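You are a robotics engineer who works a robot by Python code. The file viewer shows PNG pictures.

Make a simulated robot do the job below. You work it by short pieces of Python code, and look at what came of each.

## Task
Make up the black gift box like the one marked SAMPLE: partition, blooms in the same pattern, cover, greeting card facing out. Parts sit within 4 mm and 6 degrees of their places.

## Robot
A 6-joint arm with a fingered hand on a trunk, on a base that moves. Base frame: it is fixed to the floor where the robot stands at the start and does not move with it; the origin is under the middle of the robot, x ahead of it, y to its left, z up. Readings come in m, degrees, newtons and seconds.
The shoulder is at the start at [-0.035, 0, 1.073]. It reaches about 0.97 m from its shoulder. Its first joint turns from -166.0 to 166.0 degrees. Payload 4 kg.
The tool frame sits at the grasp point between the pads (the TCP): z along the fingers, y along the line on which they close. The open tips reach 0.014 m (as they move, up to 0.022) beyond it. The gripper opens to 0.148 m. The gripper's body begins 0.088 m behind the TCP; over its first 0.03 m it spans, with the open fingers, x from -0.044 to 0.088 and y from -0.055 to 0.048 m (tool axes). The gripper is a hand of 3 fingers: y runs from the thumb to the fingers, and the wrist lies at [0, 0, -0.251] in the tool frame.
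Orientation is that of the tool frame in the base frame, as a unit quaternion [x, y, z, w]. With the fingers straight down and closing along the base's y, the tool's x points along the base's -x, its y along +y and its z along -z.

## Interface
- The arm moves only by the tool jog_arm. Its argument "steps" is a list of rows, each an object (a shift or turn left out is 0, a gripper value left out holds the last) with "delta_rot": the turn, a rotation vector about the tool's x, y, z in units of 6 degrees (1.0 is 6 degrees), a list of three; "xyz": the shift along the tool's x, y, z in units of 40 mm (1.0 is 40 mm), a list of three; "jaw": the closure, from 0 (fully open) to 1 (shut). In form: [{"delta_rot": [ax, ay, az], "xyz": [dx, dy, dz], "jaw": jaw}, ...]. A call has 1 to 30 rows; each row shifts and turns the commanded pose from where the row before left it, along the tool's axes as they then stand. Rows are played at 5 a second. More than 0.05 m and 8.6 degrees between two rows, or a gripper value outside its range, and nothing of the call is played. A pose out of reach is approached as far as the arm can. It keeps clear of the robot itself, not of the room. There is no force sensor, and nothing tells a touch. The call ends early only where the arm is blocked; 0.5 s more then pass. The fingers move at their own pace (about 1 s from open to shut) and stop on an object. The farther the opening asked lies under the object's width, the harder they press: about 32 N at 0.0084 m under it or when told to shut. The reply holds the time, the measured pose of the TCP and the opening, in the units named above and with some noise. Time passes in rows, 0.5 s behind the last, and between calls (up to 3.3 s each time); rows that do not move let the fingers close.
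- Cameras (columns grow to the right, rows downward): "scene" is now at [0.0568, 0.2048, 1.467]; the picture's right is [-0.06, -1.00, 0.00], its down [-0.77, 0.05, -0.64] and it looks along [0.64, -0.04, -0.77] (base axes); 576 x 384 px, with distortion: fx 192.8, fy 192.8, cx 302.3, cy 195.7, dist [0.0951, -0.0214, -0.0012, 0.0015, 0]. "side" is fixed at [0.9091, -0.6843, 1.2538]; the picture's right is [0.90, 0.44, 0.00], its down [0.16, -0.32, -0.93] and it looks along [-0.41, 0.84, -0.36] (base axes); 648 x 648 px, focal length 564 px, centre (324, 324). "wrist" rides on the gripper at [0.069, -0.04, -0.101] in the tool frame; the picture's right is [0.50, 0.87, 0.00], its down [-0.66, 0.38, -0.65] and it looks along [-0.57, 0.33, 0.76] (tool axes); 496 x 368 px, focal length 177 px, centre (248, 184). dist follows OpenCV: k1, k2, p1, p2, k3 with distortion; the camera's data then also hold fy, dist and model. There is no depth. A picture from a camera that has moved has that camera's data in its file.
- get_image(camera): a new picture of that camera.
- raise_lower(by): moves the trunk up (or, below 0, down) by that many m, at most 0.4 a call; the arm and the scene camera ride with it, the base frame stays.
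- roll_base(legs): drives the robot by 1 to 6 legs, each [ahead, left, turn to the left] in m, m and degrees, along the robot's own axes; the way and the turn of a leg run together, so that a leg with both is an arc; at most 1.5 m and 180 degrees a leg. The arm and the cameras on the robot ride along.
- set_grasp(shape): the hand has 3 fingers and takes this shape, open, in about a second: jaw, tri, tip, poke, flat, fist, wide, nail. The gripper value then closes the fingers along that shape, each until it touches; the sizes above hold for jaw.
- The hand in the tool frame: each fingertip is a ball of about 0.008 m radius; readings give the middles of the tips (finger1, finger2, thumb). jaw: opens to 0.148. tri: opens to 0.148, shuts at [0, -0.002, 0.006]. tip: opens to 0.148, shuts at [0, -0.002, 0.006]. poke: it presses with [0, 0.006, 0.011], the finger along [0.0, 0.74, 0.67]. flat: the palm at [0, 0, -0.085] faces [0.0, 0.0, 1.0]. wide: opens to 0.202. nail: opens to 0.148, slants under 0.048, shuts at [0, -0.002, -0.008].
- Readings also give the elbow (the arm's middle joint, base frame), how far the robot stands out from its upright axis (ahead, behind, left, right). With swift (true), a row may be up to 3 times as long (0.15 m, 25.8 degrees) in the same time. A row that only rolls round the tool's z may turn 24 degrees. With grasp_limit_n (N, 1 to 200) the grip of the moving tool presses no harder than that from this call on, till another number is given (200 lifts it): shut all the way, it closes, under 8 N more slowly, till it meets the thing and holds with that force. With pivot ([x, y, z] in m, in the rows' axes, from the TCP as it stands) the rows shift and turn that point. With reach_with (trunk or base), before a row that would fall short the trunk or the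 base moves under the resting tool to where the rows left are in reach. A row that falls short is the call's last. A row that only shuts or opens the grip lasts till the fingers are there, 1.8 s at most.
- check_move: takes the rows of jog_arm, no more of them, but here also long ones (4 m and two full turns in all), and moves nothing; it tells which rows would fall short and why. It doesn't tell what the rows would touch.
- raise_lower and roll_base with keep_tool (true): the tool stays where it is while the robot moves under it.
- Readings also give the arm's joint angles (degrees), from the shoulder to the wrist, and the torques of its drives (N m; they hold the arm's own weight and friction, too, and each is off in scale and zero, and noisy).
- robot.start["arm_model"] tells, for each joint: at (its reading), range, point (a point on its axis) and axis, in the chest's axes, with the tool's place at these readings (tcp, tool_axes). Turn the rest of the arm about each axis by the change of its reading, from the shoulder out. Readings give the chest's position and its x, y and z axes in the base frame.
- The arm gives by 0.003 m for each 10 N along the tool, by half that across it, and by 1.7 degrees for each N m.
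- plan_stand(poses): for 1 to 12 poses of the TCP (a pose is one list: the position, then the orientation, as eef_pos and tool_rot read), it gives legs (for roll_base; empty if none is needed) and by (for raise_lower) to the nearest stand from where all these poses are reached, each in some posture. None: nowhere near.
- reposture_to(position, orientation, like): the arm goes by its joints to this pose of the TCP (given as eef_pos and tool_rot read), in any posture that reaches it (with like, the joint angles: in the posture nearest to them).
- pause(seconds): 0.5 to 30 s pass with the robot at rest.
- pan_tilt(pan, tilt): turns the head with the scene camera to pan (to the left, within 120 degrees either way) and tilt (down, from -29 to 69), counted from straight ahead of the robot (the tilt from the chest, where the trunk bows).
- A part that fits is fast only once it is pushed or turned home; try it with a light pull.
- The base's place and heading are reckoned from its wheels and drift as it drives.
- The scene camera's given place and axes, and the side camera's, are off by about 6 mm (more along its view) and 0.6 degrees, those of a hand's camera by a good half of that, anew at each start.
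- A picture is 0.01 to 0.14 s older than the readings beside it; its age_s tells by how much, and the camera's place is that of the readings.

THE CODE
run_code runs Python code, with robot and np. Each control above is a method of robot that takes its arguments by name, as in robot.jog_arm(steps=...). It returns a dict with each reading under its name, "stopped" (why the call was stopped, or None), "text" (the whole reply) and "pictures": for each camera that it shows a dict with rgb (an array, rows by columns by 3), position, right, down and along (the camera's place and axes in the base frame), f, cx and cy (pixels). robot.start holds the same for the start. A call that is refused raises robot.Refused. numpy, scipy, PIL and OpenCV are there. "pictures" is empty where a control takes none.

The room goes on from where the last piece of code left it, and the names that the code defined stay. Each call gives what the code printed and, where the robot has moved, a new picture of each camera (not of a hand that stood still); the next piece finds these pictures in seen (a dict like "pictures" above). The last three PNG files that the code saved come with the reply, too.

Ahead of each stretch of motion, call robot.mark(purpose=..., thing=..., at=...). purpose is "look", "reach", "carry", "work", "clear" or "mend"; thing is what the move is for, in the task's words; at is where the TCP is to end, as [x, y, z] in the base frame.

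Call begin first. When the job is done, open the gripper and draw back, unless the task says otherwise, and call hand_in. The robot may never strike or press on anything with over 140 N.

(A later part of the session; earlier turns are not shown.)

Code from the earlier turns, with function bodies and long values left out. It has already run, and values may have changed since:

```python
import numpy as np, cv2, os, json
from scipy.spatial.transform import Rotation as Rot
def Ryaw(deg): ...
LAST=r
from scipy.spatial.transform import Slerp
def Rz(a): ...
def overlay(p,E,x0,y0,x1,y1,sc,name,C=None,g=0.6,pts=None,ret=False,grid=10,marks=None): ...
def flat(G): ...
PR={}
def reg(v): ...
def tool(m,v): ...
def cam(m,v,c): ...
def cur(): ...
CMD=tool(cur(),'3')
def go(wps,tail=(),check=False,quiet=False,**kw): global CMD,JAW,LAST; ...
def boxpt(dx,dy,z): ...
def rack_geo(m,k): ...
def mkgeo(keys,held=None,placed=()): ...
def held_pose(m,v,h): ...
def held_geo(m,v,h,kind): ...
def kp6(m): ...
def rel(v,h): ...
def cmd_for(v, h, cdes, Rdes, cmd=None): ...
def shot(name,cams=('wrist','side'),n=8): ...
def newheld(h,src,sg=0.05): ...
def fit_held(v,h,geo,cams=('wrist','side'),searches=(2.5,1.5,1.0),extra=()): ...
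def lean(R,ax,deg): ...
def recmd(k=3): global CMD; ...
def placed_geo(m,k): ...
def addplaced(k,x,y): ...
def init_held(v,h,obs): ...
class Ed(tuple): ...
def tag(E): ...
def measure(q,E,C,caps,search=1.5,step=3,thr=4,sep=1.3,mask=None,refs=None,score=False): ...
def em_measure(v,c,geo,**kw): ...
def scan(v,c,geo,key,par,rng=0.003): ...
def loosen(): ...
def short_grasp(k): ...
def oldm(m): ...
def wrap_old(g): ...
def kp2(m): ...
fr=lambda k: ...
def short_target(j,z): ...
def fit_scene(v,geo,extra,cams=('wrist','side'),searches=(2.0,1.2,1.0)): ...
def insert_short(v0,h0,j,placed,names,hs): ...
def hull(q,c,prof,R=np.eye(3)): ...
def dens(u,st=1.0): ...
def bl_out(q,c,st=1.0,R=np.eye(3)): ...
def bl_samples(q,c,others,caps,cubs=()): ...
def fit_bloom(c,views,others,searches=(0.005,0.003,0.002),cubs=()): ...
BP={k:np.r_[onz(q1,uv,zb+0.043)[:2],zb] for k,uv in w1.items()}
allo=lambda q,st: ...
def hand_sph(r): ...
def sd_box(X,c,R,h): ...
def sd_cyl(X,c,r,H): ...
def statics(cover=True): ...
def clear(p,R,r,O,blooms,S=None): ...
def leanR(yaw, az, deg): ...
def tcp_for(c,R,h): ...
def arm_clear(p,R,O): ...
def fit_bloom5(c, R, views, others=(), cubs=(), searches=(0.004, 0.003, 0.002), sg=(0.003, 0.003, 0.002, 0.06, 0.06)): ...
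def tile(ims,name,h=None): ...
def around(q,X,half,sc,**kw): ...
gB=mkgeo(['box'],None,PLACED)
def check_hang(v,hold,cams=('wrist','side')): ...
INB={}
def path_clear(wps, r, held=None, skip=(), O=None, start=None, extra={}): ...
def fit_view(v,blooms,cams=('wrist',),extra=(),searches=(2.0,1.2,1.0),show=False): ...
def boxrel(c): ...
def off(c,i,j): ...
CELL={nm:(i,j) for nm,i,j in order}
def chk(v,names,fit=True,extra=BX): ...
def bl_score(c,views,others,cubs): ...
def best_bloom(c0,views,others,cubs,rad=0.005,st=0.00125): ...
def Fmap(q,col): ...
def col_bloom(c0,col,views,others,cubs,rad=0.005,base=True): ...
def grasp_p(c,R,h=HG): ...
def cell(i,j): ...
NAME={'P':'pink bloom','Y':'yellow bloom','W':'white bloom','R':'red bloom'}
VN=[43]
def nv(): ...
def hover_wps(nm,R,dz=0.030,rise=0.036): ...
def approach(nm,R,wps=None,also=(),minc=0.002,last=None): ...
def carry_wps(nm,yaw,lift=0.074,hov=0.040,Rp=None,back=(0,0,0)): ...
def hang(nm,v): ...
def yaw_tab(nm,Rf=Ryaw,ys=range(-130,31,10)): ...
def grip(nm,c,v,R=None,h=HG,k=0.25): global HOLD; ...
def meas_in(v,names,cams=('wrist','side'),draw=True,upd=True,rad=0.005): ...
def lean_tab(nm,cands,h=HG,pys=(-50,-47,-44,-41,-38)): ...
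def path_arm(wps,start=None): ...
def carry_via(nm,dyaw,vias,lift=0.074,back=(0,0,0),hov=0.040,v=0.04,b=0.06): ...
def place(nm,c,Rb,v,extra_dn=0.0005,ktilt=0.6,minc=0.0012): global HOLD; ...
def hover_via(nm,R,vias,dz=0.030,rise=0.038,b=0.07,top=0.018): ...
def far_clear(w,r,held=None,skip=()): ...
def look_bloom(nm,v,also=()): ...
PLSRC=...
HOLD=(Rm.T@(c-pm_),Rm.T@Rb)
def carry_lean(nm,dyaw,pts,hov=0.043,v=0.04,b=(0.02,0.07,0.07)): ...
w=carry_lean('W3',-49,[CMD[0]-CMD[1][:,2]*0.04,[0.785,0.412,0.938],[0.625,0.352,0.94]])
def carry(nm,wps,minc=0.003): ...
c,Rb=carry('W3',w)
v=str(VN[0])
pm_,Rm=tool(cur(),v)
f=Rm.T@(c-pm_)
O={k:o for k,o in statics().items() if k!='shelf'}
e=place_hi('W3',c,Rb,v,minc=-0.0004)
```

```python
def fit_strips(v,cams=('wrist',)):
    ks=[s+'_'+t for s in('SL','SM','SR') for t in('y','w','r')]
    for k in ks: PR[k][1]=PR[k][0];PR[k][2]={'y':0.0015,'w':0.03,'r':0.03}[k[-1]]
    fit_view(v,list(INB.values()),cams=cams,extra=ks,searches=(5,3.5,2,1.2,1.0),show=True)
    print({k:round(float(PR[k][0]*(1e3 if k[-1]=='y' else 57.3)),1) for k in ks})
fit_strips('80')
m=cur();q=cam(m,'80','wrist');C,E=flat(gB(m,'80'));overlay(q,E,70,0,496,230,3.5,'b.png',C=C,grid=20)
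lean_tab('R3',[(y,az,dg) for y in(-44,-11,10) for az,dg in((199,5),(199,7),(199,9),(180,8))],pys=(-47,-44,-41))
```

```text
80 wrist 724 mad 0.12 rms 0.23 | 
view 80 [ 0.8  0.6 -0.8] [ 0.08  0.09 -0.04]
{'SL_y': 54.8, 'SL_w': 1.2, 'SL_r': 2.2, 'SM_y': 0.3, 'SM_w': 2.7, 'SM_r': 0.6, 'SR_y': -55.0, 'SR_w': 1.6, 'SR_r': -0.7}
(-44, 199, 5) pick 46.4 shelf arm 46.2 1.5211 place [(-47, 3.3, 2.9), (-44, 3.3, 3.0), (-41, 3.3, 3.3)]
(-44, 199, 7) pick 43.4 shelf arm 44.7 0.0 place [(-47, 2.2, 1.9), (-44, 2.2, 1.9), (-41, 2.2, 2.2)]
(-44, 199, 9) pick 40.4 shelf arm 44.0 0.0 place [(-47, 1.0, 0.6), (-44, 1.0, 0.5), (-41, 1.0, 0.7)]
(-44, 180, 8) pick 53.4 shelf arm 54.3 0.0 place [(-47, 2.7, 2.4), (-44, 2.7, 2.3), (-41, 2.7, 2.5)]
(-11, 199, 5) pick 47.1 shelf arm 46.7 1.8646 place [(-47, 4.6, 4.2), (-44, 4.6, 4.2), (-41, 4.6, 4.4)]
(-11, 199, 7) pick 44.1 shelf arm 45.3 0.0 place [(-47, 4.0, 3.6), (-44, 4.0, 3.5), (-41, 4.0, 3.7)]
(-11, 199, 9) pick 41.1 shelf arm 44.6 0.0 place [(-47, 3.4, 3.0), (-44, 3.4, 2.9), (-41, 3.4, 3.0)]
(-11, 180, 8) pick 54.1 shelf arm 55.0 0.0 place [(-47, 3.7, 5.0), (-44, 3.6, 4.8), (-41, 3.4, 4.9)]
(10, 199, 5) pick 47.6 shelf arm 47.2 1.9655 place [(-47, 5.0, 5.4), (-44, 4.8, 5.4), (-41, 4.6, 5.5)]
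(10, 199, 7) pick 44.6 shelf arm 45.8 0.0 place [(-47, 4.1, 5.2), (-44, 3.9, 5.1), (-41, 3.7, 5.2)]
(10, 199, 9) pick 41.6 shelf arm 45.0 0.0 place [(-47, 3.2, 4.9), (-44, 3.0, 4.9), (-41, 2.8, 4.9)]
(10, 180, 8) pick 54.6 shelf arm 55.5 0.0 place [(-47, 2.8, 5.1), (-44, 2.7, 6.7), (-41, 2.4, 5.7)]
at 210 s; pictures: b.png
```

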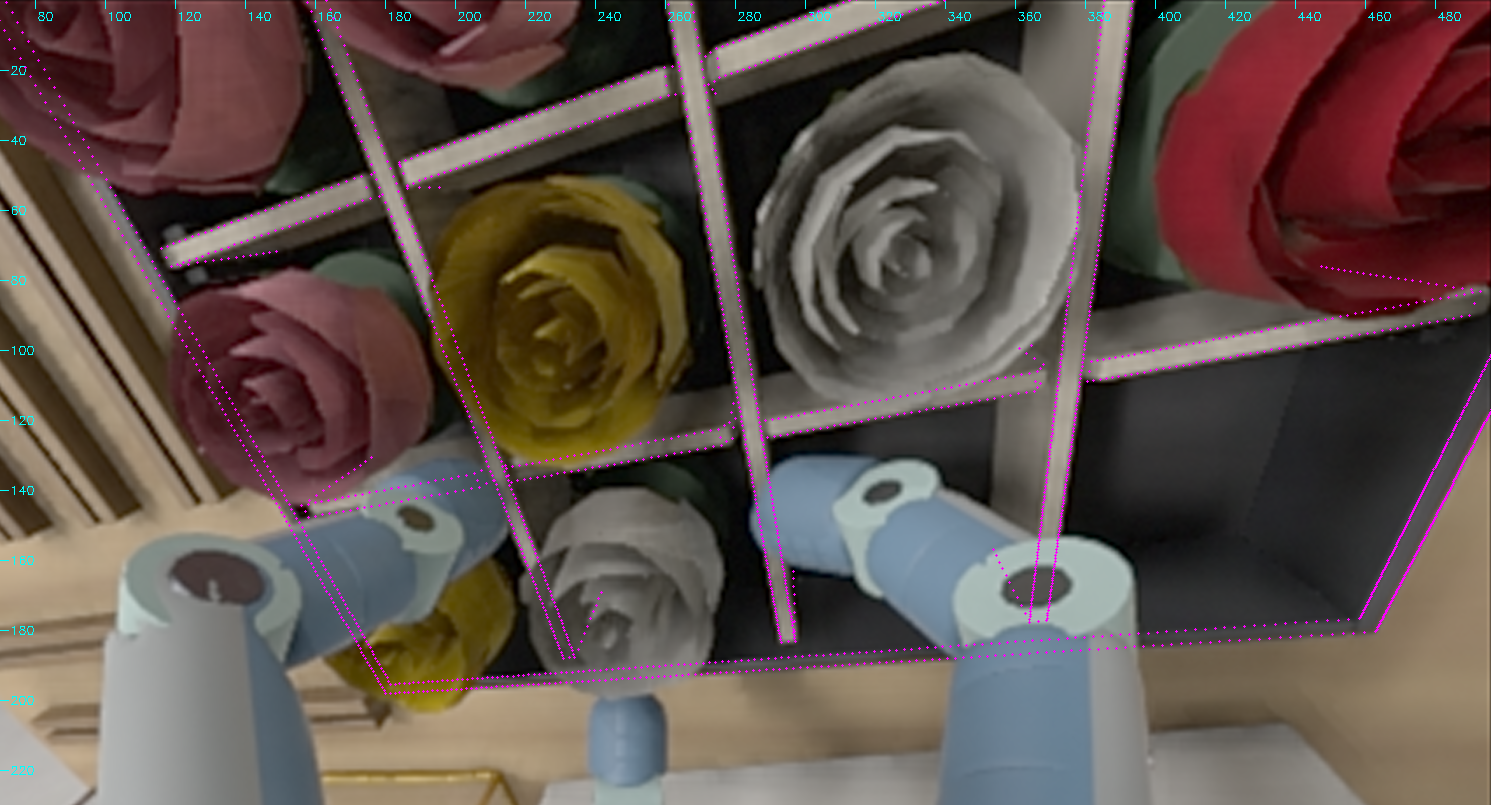

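```python
O=statics()
lean_tab('R3',[(y,az,dg) for y in(0,10,20) for az,dg in((190,9),(190,11),(199,11))],pys=(-47,-44,-41))
for az,dg in((190,9),(190,11),(199,11)):
    R=leanR(10,az,dg);g=grasp_p(BP['R3'],R);print(az,dg,[np.round(arm_clear(g-R[:,2]*d,R,O)[1][3],1) for d in(0,0.034,0.05)])
```

```text
(0, 190, 9) pick 47.4 shelf arm 49.9 0.0 place [(-47, 3.2, 5.0), (-44, 3.1, 4.8), (-41, 2.9, 4.8)]
(0, 190, 11) pick 45.7 shelf arm 50.6 0.0 place [(-47, 2.4, 4.5), (-44, 2.2, 4.5), (-41, 2.0, 4.5)]
(0, 199, 11) pick 38.3 shelf arm 44.7 0.0 place [(-47, 3.1, 3.6), (-44, 2.9, 3.4), (-41, 2.7, 3.5)]
(10, 190, 9) pick 47.6 shelf arm 50.1 0.0 place [(-47, 2.7, 4.9), (-44, 2.5, 5.9), (-41, 2.3, 5.7)]
(10, 190, 11) pick 45.9 shelf arm 50.8 0.0 place [(-47, 1.7, 4.6), (-44, 1.5, 5.8), (-41, 1.3, 5.7)]
(10, 199, 11) pick 38.5 shelf arm 44.9 0.0 place [(-47, 2.3, 4.5), (-44, 2.1, 4.6), (-41, 1.9, 4.6)]
(20, 190, 9) pick 47.9 shelf arm 50.4 0.0 place [(-47, 2.3, 5.0), (-44, 2.1, 6.8), (-41, 1.9, 5.8)]
(20, 190, 11) pick 46.1 shelf arm 51.0 0.0 place [(-47, 1.2, 4.6), (-44, 1.0, 6.7), (-41, 0.8, 5.8)]
(20, 199, 11) pick 38.7 shelf arm 45.2 0.0 place [(-47, 1.7, 4.6), (-44, 1.5, 6.0), (-41, 1.2, 5.7)]
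190 9 [np.float64(34.7), np.float64(36.7), np.float64(37.1)]
190 11 [np.float64(41.0), np.float64(43.3), np.float64(44.0)]
199 11 [np.float64(41.3), np.float64(43.7), np.float64(44.4)]
at 210 s; pictures: none, as the robot has not moved
```

```python
R=leanR(10,190,8.5);g=grasp_p(BP['R3'],R,0.0485);h=g-R[:,2]*0.033
sl=Slerp([0,1],Rot.from_matrix([CMD[1],R]))
a=CMD[0]+[0.002,0.003,0.042]
w=[dict(p=a,v=0.02,b=0.011),dict(p=[0.622,0.365,0.915],R=sl(0.5).as_matrix(),v=0.045,b=0.11),dict(p=h-R[:,2]*0.018,R=R,v=0.045,b=0.013),dict(p=h,v=0.018)]
res={k:path_clear(w,0.037,O={k:O[k]},skip=(*INB,*BP)) for k in('sample','shelf')};print(res)
pb=path_clear(w,0.037,O={'k':O['sknob']});print(pb,path_arm(w));tr=go(w,check=True)
if min(res[k][1][0] for k in res)>0.015 and pb[1][0]>0.003: cP=approach('R3',R,wps=w,minc=-0.002)
```

```text
{'sample': (17, (np.float64(0.0172), 'sample', 7), (9, None, None)), 'shelf': (17, (np.float64(0.0508), 'shelf', 12), (9, None, None))}
(17, (np.float64(0.0043), 'W3', 0), (9, None, None)) (53.5, 5.986295395404693e-10)
17 every row is in reach
fingertips at the last pose, as now bent (base frame): [[0.836, 0.5, 0.886], [0.899, 0.511, 0.896], [0.877, 0.45, 0.891]]
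(17, (np.float64(0.0024), 'wall0', 0), (9, None, None))
17 rows t 214.2 tcp [0.8691 0.4867 0.896 ] err [-1.2 -0.8 -1.6] rerr [-0.24  0.05 -0.15] jaw 0.608 w 0.0571 [[0.0322, 0.0193, 0.0061], [-0.0325, 0.0189, 0.006], [0.0005, -0.0367, 0.0057]] q [-20.3, 58.1, 0.0, 35.4, -5.3, 69.2, -78.8] tq [-1.41, -26.11, 0.36, -6.94, 0.07, -0.27, -0.03]
R3 [0.8751 0.4884 0.8103] [0.5 0.2 0. ] 60 0.22
at 214 s; pictures: scene, wrist, side, a.png
```

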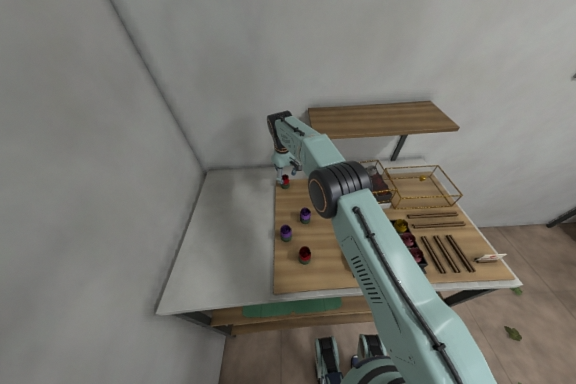

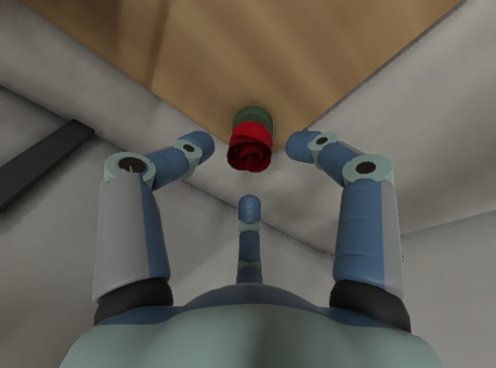

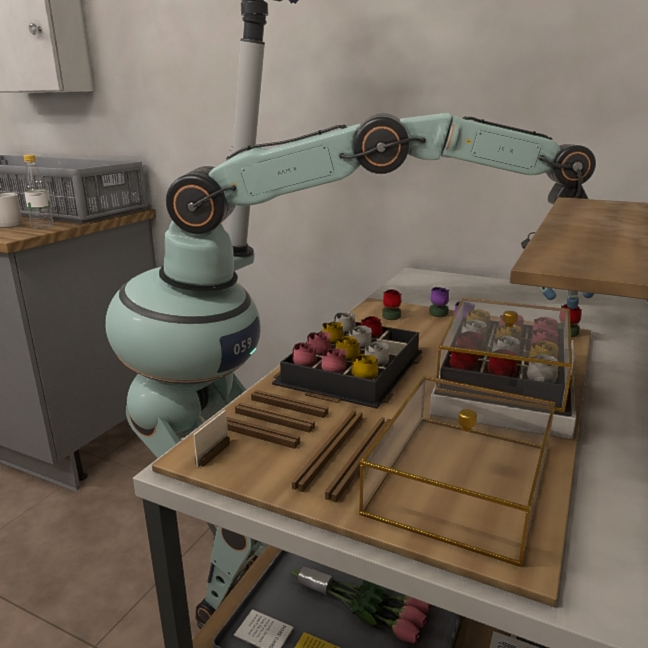

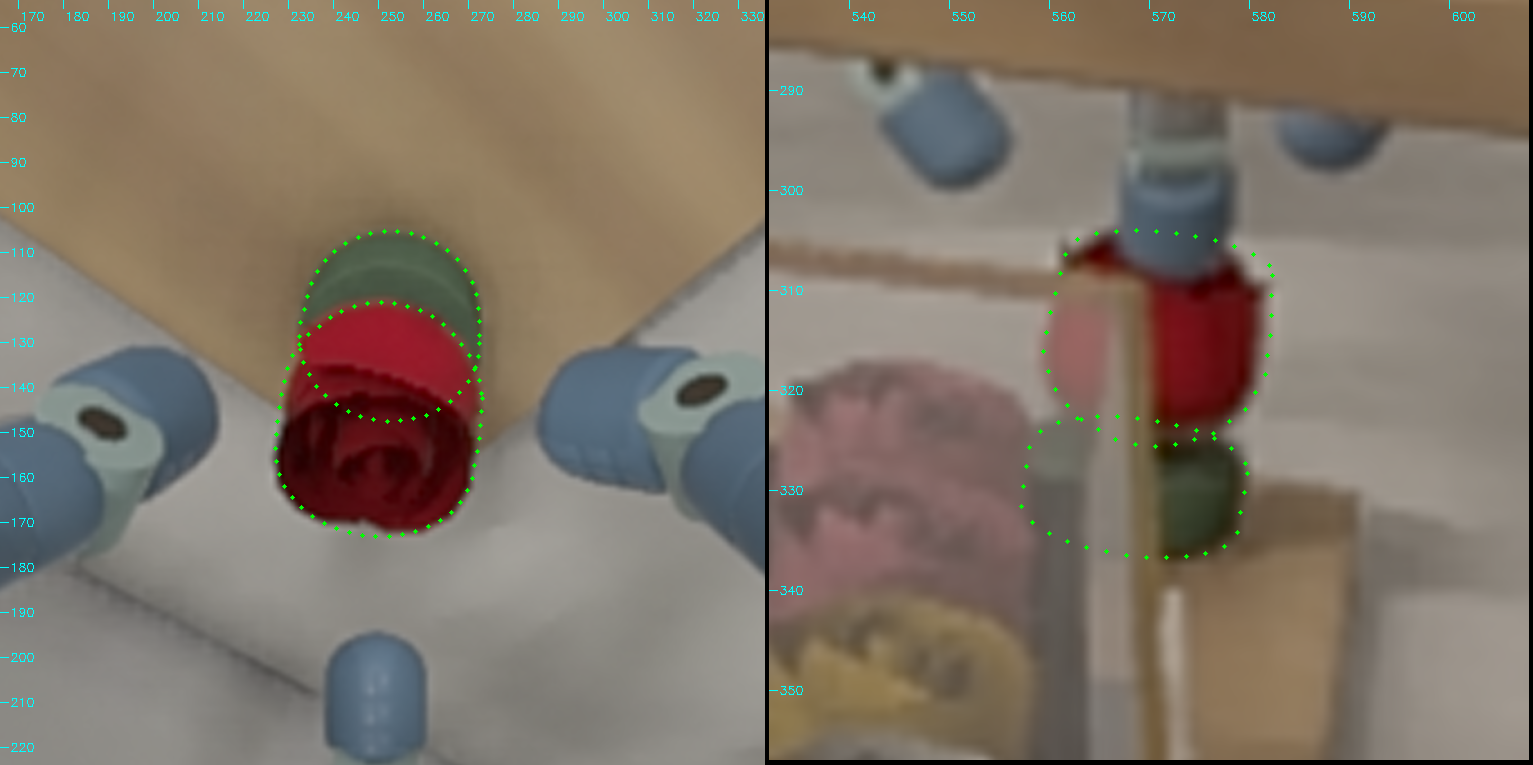

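```python
ok=grip('R3',cP,str(VN[0]),k=0.7,h=0.049);print(ok)
v=nv();shot(v);c,Rb=check_hang(v,HOLD,cams=('wrist',));print(c-cP)
pm_,Rm=tool(cur(),v)
if np.degrees(np.arccos(Rb[2,2]))>2.5: HOLD=(Rm.T@(c-pm_),Rm.T@Rb)
w=carry_lean('R3',-54,[CMD[0]-CMD[1][:,2]*0.04,[0.80,0.465,0.94],[0.635,0.37,0.942]],hov=0.041)
res={k:path_clear(w,0.027,held=HOLD,O={k:O[k]},skip=(*INB,*BP)) for k in('sample','shelf')};print(res,path_arm(w));tr=go(w,check=True)
if ok and min(res[k][1][0] for k in res)>0.015: c,Rb=carry('R3',w)
```

```text
5 rows t 216.3 tcp [0.8749 0.4879 0.8651] err [-1.5 -1.1 -1.5] rerr [-0.22 -0.01 -0.18] jaw 0.757 w 0.0395 [[0.0244, 0.0143, 0.0057], [-0.0235, 0.0142, 0.0056], [-0.0003, -0.0262, 0.0054]] q [-20.1, 61.8, 0.0, 32.9, -5.3, 67.9, -78.9] tq [-1.22, -25.72, -0.02, -7.31, -0.09, -0.14, 0.03]
foot in tool [0.0078 0.0007 0.0542] radii [0.0283, 0.0275, 0.0262]
True
foot [0.8756 0.4883 0.8108] axis [-0.5 -0.1] [51] in tool [0.0073 0.0004 0.0537]
[ 0.0005 -0.0002  0.0006]
{'sample': (18, (np.float64(0.038), 'sample', 12), (np.float64(0.054799999999999995), 'sample', 11)), 'shelf': (18, (np.float64(0.0489), 'shelf', 0), (np.float64(0.1507), 'shelf', 6))} (50.6, 1.0502807059708184e-09)
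18 every row is in reach
fingertips at the last pose, as now bent (base frame): [[0.592, 0.206, 0.901], [0.627, 0.173, 0.908], [0.582, 0.161, 0.906]]
(18, (np.float64(0.0286), 'W2', 17), (np.float64(0.0074), 'wall0', 17))
18 rows t 220.2 tcp [0.5998 0.1801 0.9114] err [-0.8 -1.3 -0.3] rerr [ 0.13  0.1  -0.25] jaw 0.757 w 0.0391 [[0.0244, 0.0143, 0.0057], [-0.0225, 0.0142, 0.0068], [0.0008, -0.026, 0.0062]] q [5.7, 11.0, 0.0, 121.6, -8.4, 31.6, -44.8] tq [-0.13, -14.12, -0.03, -5.0, -0.08, -0.13, 0.06]
83 wrist 583 mad 0.21 rms 0.29 | 83 side 90 mad 0.13 rms 0.28 | 
view 83 [ 0.2  0.1 -0.2] [ 0.03 -0.01  0.03]
{'bx': 0.5457, 'by': 0.1539, 'ba': 0.0043}
foot [0.6008 0.1799 0.8574] axis [-0.4  0.4] [50, 41] in tool [0.0071 0.0006 0.0533]
foot off [ 0.3 -1.7] head off [-0.1 -1.4]
at 220 s; pictures: scene, wrist, side, a.png
```

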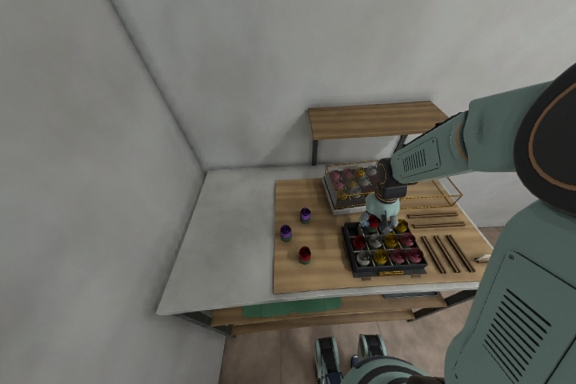

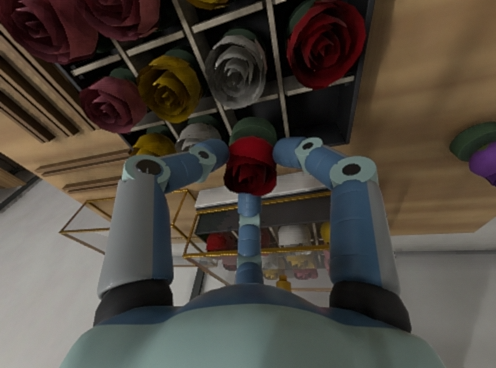

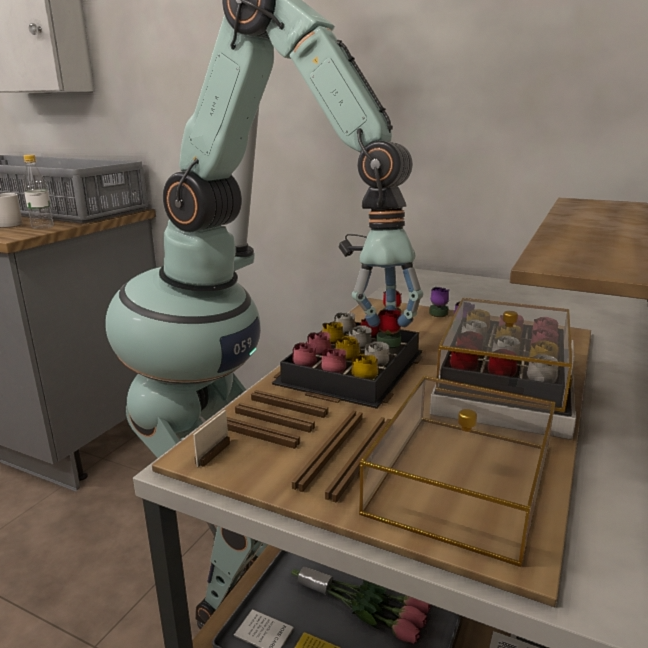

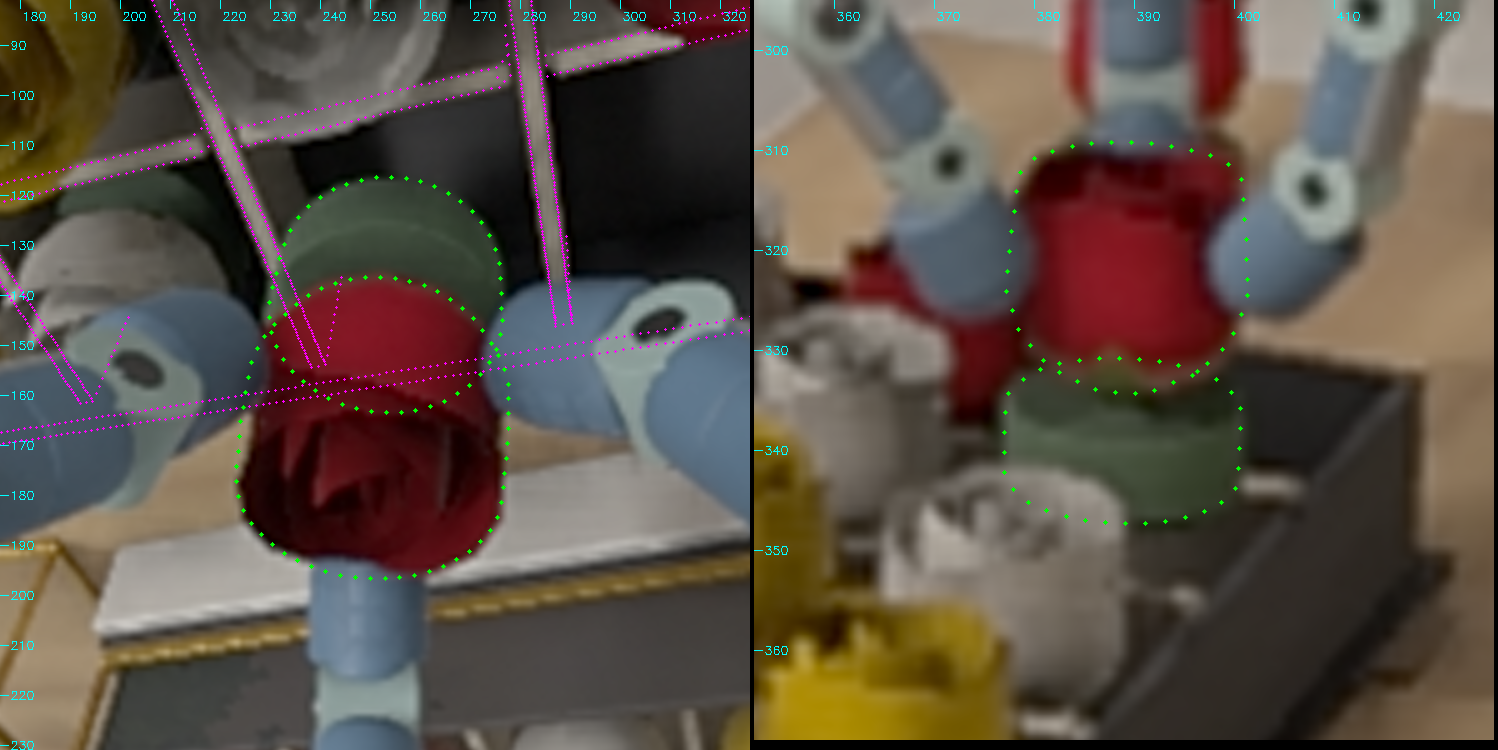

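```python
e=place_hi('R3',c,Rb,str(VN[0]),extra_dn=0.0,minc=0.0016);print(e)
t=yaw_tab('R2')
```

```text
tips to walls 0.9 to blooms 4.9 Y3 up 0.7
5 rows t 221.6 tcp [0.5994 0.1805 0.8694] err [-0.6 -1.9 -1.5] rerr [ 0.07  0.05 -0.11] jaw 0.757 w 0.0384 [[0.0235, 0.0147, 0.0057], [-0.0244, 0.0135, 0.0059], [-0.0004, -0.0267, 0.0063]] q [5.5, 16.1, 0.0, 123.1, -10.6, 25.0, -42.2] tq [0.43, -13.92, 0.19, -3.68, 0.02, 0.08, 0.0]
view 84 [-0.2  0.5 -0.1] [ 0.12  0.1  -0.09]
foot off [-0.6 -0.7] dz -1.1
1 rows t 223.1 tcp [0.599  0.1807 0.8688] err [-1.  -1.7 -2.1] rerr [ 0.08  0.11 -0.22] jaw 0.608 w 0.0595 [[0.0361, 0.021, 0.0052], [-0.0315, 0.0181, 0.0057], [0.0003, -0.0376, 0.0055]] q [5.5, 16.1, 0.0, 123.2, -10.5, 25.0, -42.2] tq [0.07, -14.06, -0.03, -3.81, -0.06, -0.16, -0.04]
85 wrist 529 mad 0.13 rms 0.33 | 85 side 71 mad 0.10 rms 0.22 | 
view 85 [ 0.3  0.1 -0.1] [ 0.18  0.13 -0.04]
{'bx': 0.5459, 'by': 0.1537, 'ba': 0.0047} tcp [0.5993 0.1808 0.8687]
85 R3 colour [-0.2 -0.6] 0.45 edge [-0.4 -0.8] 56 0.26
0.894427190999916
[(-130, 31.1, 'V1'), (-120, 28.2, 'V1'), (-110, 28.0, 'V1'), (-100, 30.5, 'V1'), (-90, 35.3, 'V1'), (-80, 41.9, 'V1'), (-70, 49.5, 'V1'), (-60, 57.7, 'V1'), (-50, 58.8, 'V1'), (-40, 50.1, 'V1'), (-30, 41.9, 'V1'), (-20, 34.6, 'V1'), (-10, 29.1, 'V1'), (0, 26.0, 'V1'), (10, 25.7, 'V1'), (20, 28.4, 'V1'), (30, 33.6, 'V1')]
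at 223 s; pictures: scene, wrist, side, a.png
```

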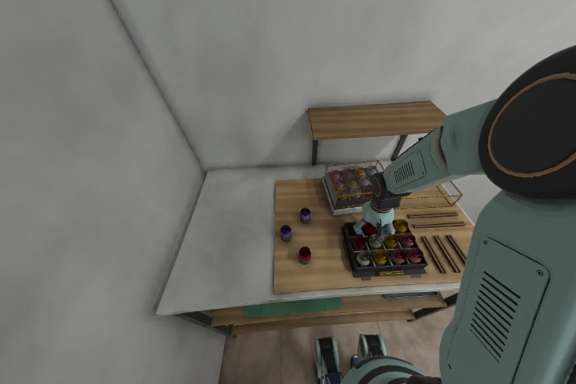

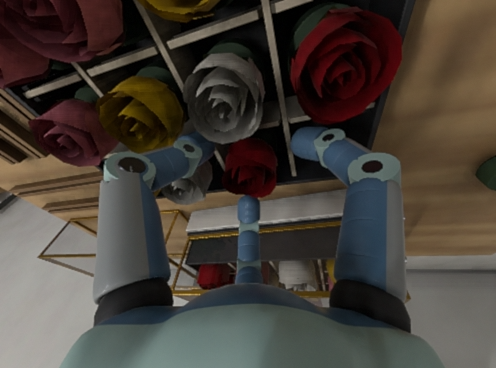

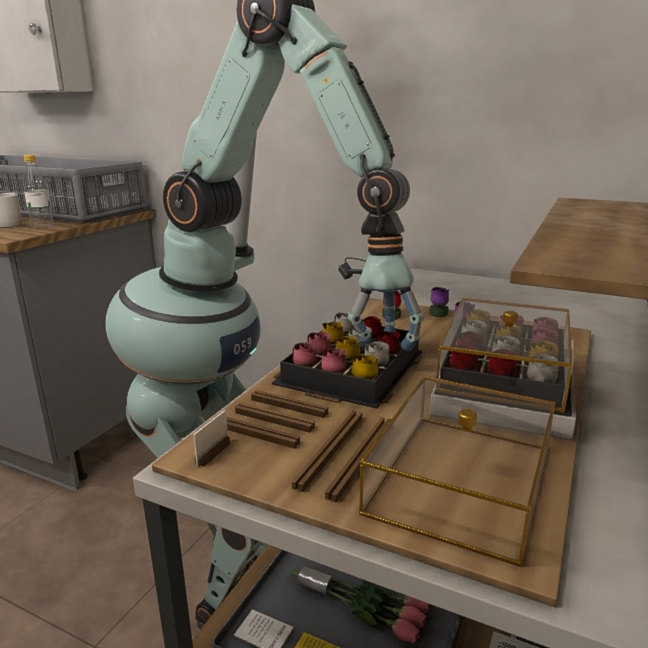

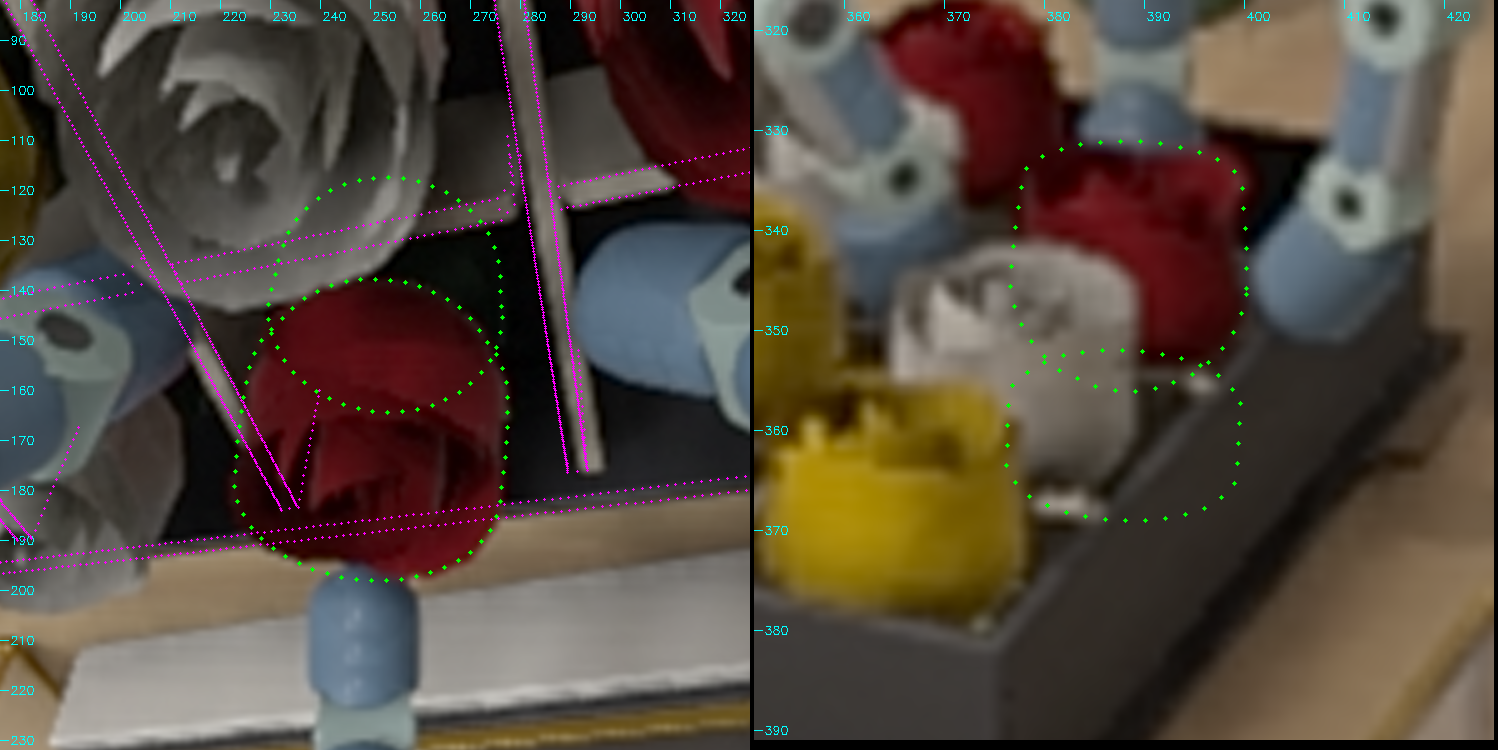

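```python
R=Ryaw(-45);w=hover_via('R2',R,[],rise=0.042);w[0]['p']=w[0]['p']+[-0.001,0.002,0]
print(path_clear(w,0.038,O={'k':O['sample']}))
cP=approach('R2',R,wps=w,also=('V1','V2'),minc=-0.002)
```

```text
(12, (np.float64(0.0055), 'Y3', 0), (9, None, None))
(12, (np.float64(0.0033), 'S1', 0), (9, None, None))
12 rows t 226.0 tcp [0.5183 0.4231 0.8937] err [-1.6 -1.1 -1.6] rerr [-0.04 -0.07 -0.24] jaw 0.608 w 0.0571 [[0.0325, 0.0191, 0.0059], [-0.0315, 0.0181, 0.0057], [0.0003, -0.0376, 0.0055]] q [-28.2, 12.1, 0.0, 125.3, -8.3, 34.3, -10.4] tq [-0.23, -13.32, 0.11, -4.7, 0.12, -0.04, 0.02]
V1 [0.6066 0.4875 0.8103] [-0.7  0.3  0. ] 24 0.15
V2 [0.6792 0.4105 0.8103] [-0.4  0.8  0. ] 38 0.29
R2 [0.5183 0.4255 0.8103] [-0.6  0.3  0. ] 58 0.19
at 226 s; pictures: scene, wrist, side, a.png
```

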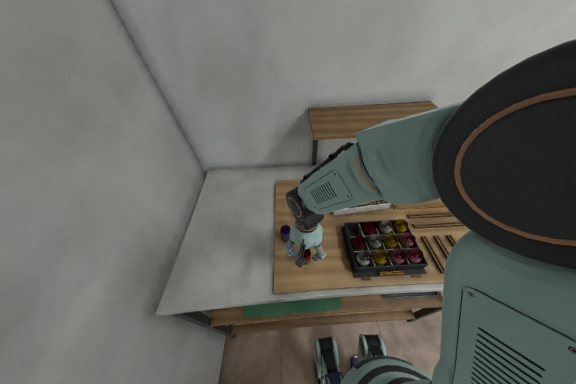

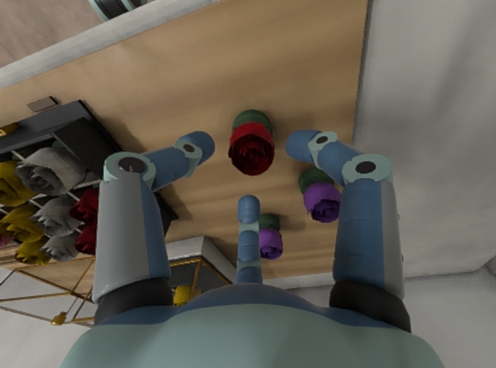

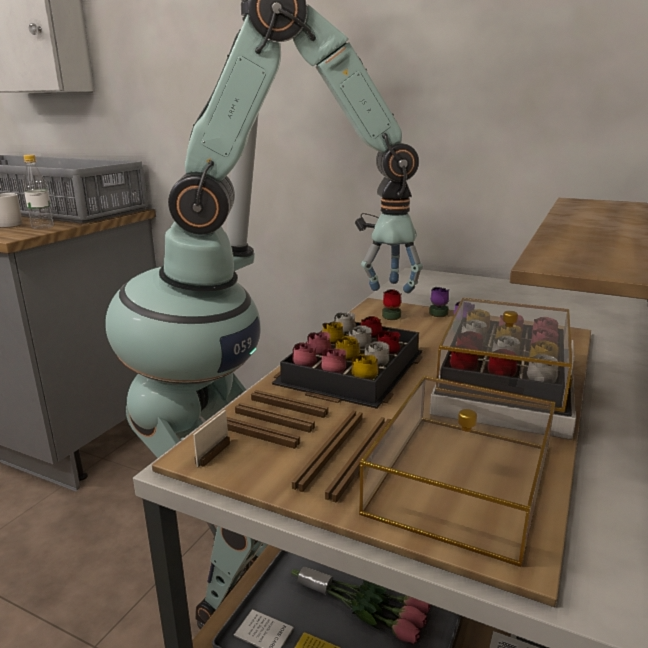

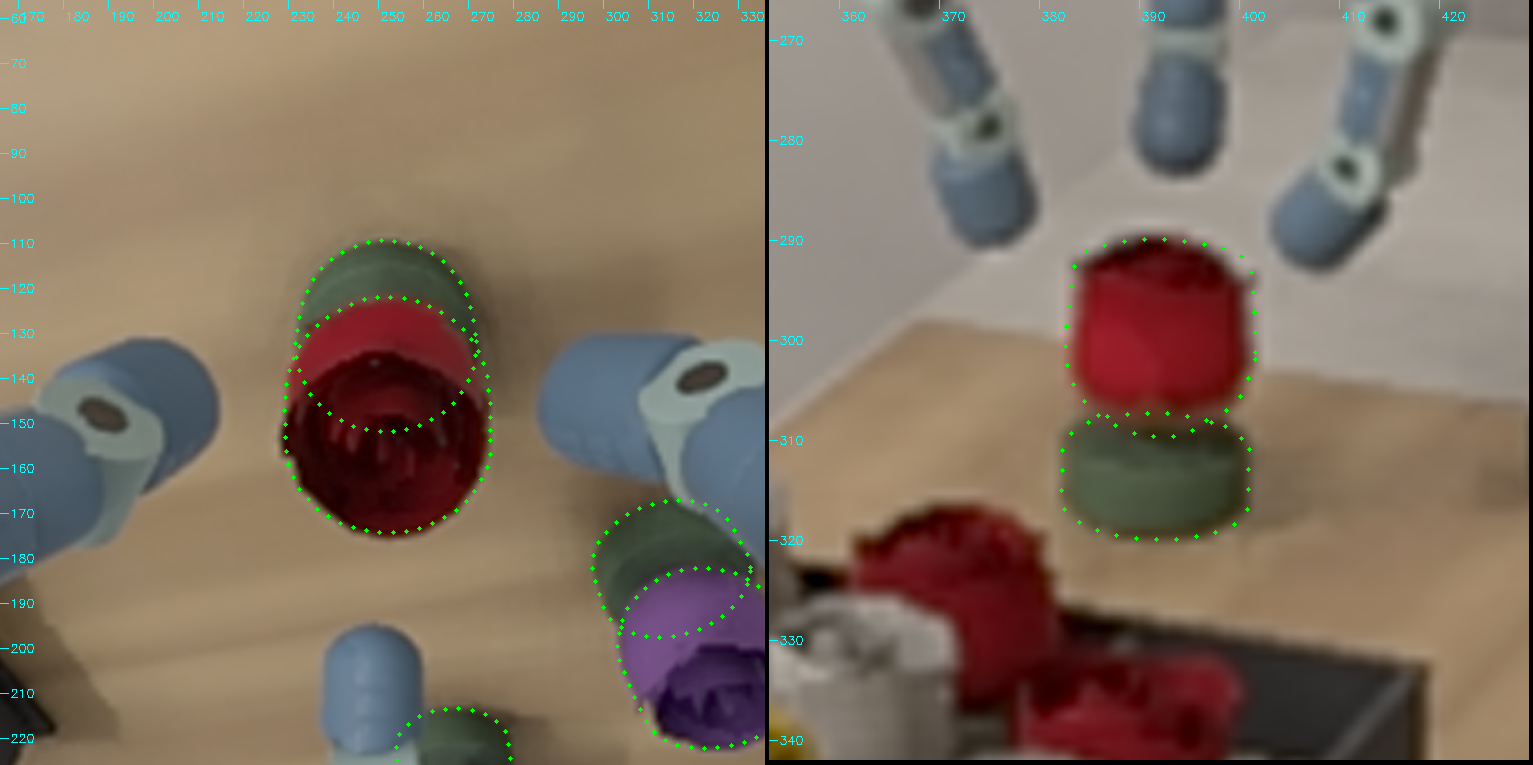

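```python
if grip('R2',cP,str(VN[0]),k=0.5,h=0.050):
    w=carry_via('R2',0,[]);fc=far_clear(w,0.027,HOLD,('R2',));print(fc)
    if min(fc[1][0],fc[2][0])>0.012: c,Rb=carry('R2',w)
```

```text
5 rows t 228.3 tcp [0.519  0.4243 0.8657] err [-1.1 -0.8 -1.4] rerr [-0.04 -0.09 -0.21] jaw 0.757 w 0.0399 [[0.0233, 0.0131, 0.0051], [-0.024, 0.013, 0.0046], [-0.0002, -0.0269, 0.0055]] q [-28.0, 15.8, 0.0, 125.9, -9.3, 29.9, -9.4] tq [-0.15, -13.72, 0.23, -4.34, 0.04, 0.05, -0.02]
foot in tool [0.0014 0.0003 0.0554] radii [0.0267, 0.0273, 0.0269]
(13, (np.float64(0.0455), 'sample', 12), (np.float64(0.0818), 'sample', 12))
(13, (np.float64(0.027899999999999998), 'R3', 12), (np.float64(0.0066), 'wall0', 12))
13 rows t 231.3 tcp [0.6004 0.2348 0.9097] err [-1.1 -0.5 -1.5] rerr [-0.05 -0.13 -0.19] jaw 0.757 w 0.039 [[0.0224, 0.0125, 0.0055], [-0.0234, 0.014, 0.0053], [-0.0002, -0.0269, 0.0055]] q [1.3, 13.4, 0.0, 117.2, 0.3, 39.5, -46.7] tq [0.14, -14.24, -0.32, -5.25, -0.01, 0.01, 0.04]
87 wrist 520 mad 0.25 rms 0.39 | 87 side 89 mad 0.10 rms 0.21 | 
view 87 [-0.5  0.   0. ] [ 0.12 -0.04  0.  ]
{'bx': 0.5458, 'by': 0.1536, 'ba': 0.0047}
foot [0.6001 0.2358 0.8551] axis [-0.3 -1. ] [49, 43] in tool [0.0005 0.0006 0.0546]
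foot off [-0.3 -0.6] head off [-0.6 -1.3]
at 231 s; pictures: scene, wrist, side, a.png
```

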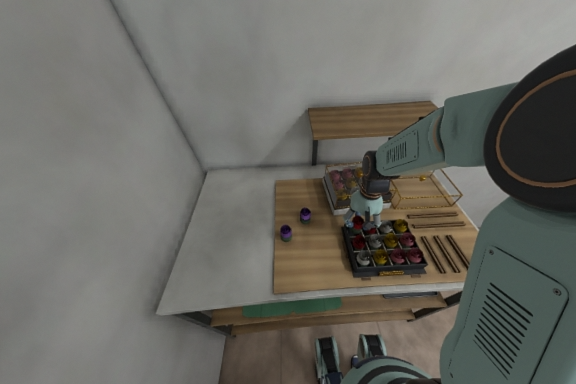

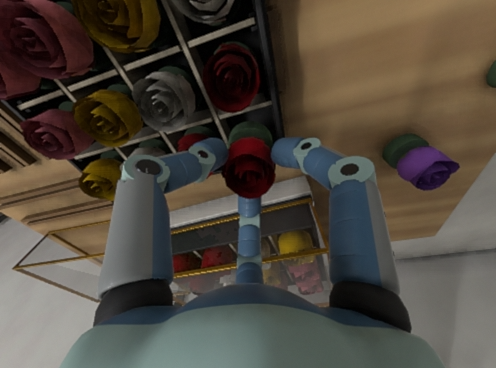

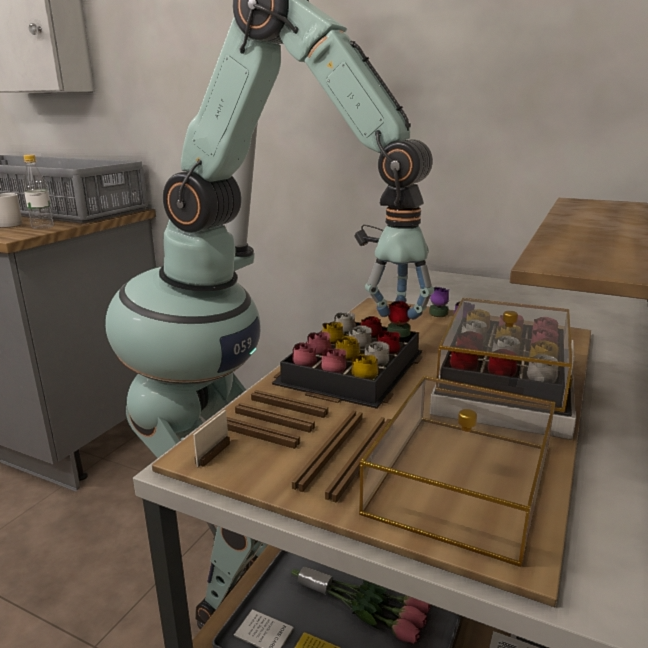

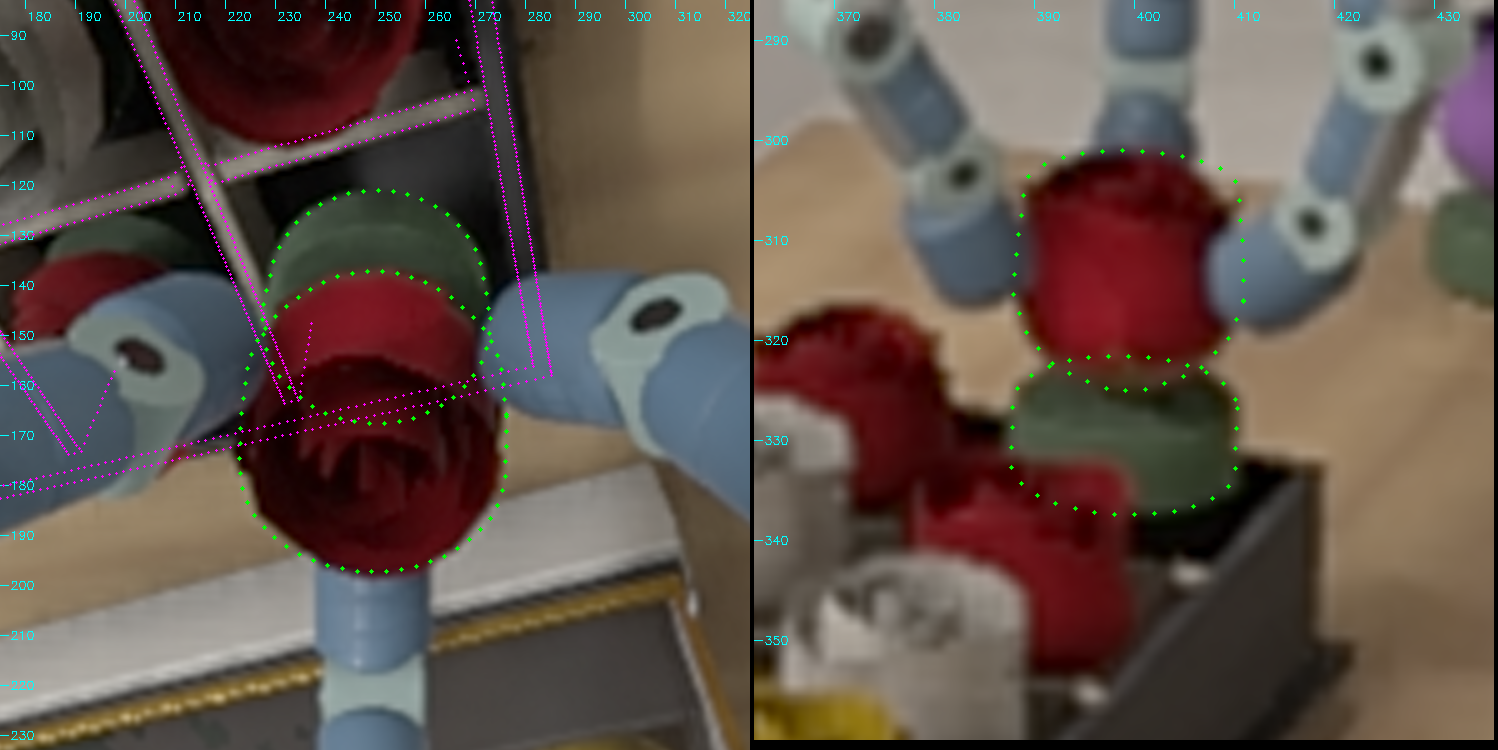

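```python
e=place('R2',c-[0,0.0007,0],Rb,str(VN[0]),extra_dn=0.0,minc=0.002);print(e)
```

```text
tips to walls 2.4 to blooms 5.8 W2 up -0.0
5 rows t 232.5 tcp [0.599  0.2365 0.8713] err [-2.2  0.   0.2] rerr [-0.01  0.01 -0.2 ] jaw 0.757 w 0.0396 [[0.0236, 0.014, 0.0063], [-0.0247, 0.0136, 0.0069], [-0.0002, -0.0269, 0.0055]] q [1.1, 17.8, 0.0, 118.5, 0.3, 33.9, -46.5] tq [0.9, -15.92, 0.09, -4.68, 0.02, -0.07, -0.09]
view 88 [ 0.5 -0.5 -0.3] [-0.07  0.08 -0.01]
foot off [-1.  -0.4] dz 0.9
1 rows t 233.5 tcp [0.5989 0.2364 0.8715] err [-2.3 -0.   0.3] rerr [ 0.01 -0.06 -0.2 ] jaw 0.608 w 0.0573 [[0.0318, 0.0181, 0.0068], [-0.0322, 0.0181, 0.0067], [0.0, -0.0378, 0.0058]] q [1.1, 17.8, 0.0, 118.5, 0.3, 33.9, -46.5] tq [0.38, -15.37, -0.05, -4.76, 0.03, 0.02, -0.01]
89 wrist 470 mad 0.21 rms 0.38 | 89 side 78 mad 0.11 rms 0.23 | 
view 89 [ 0.4 -0.1 -0.3] [-0.09  0.07 -0.01]
{'bx': 0.5457, 'by': 0.1539, 'ba': 0.0047} tcp [0.5993 0.2363 0.8712]
89 R2 colour [-1.6 -0.6] 0.45 edge [-1.1 -1. ] 65 0.25
1.4866068747318506
at 234 s; pictures: scene, wrist, side, a.png
```

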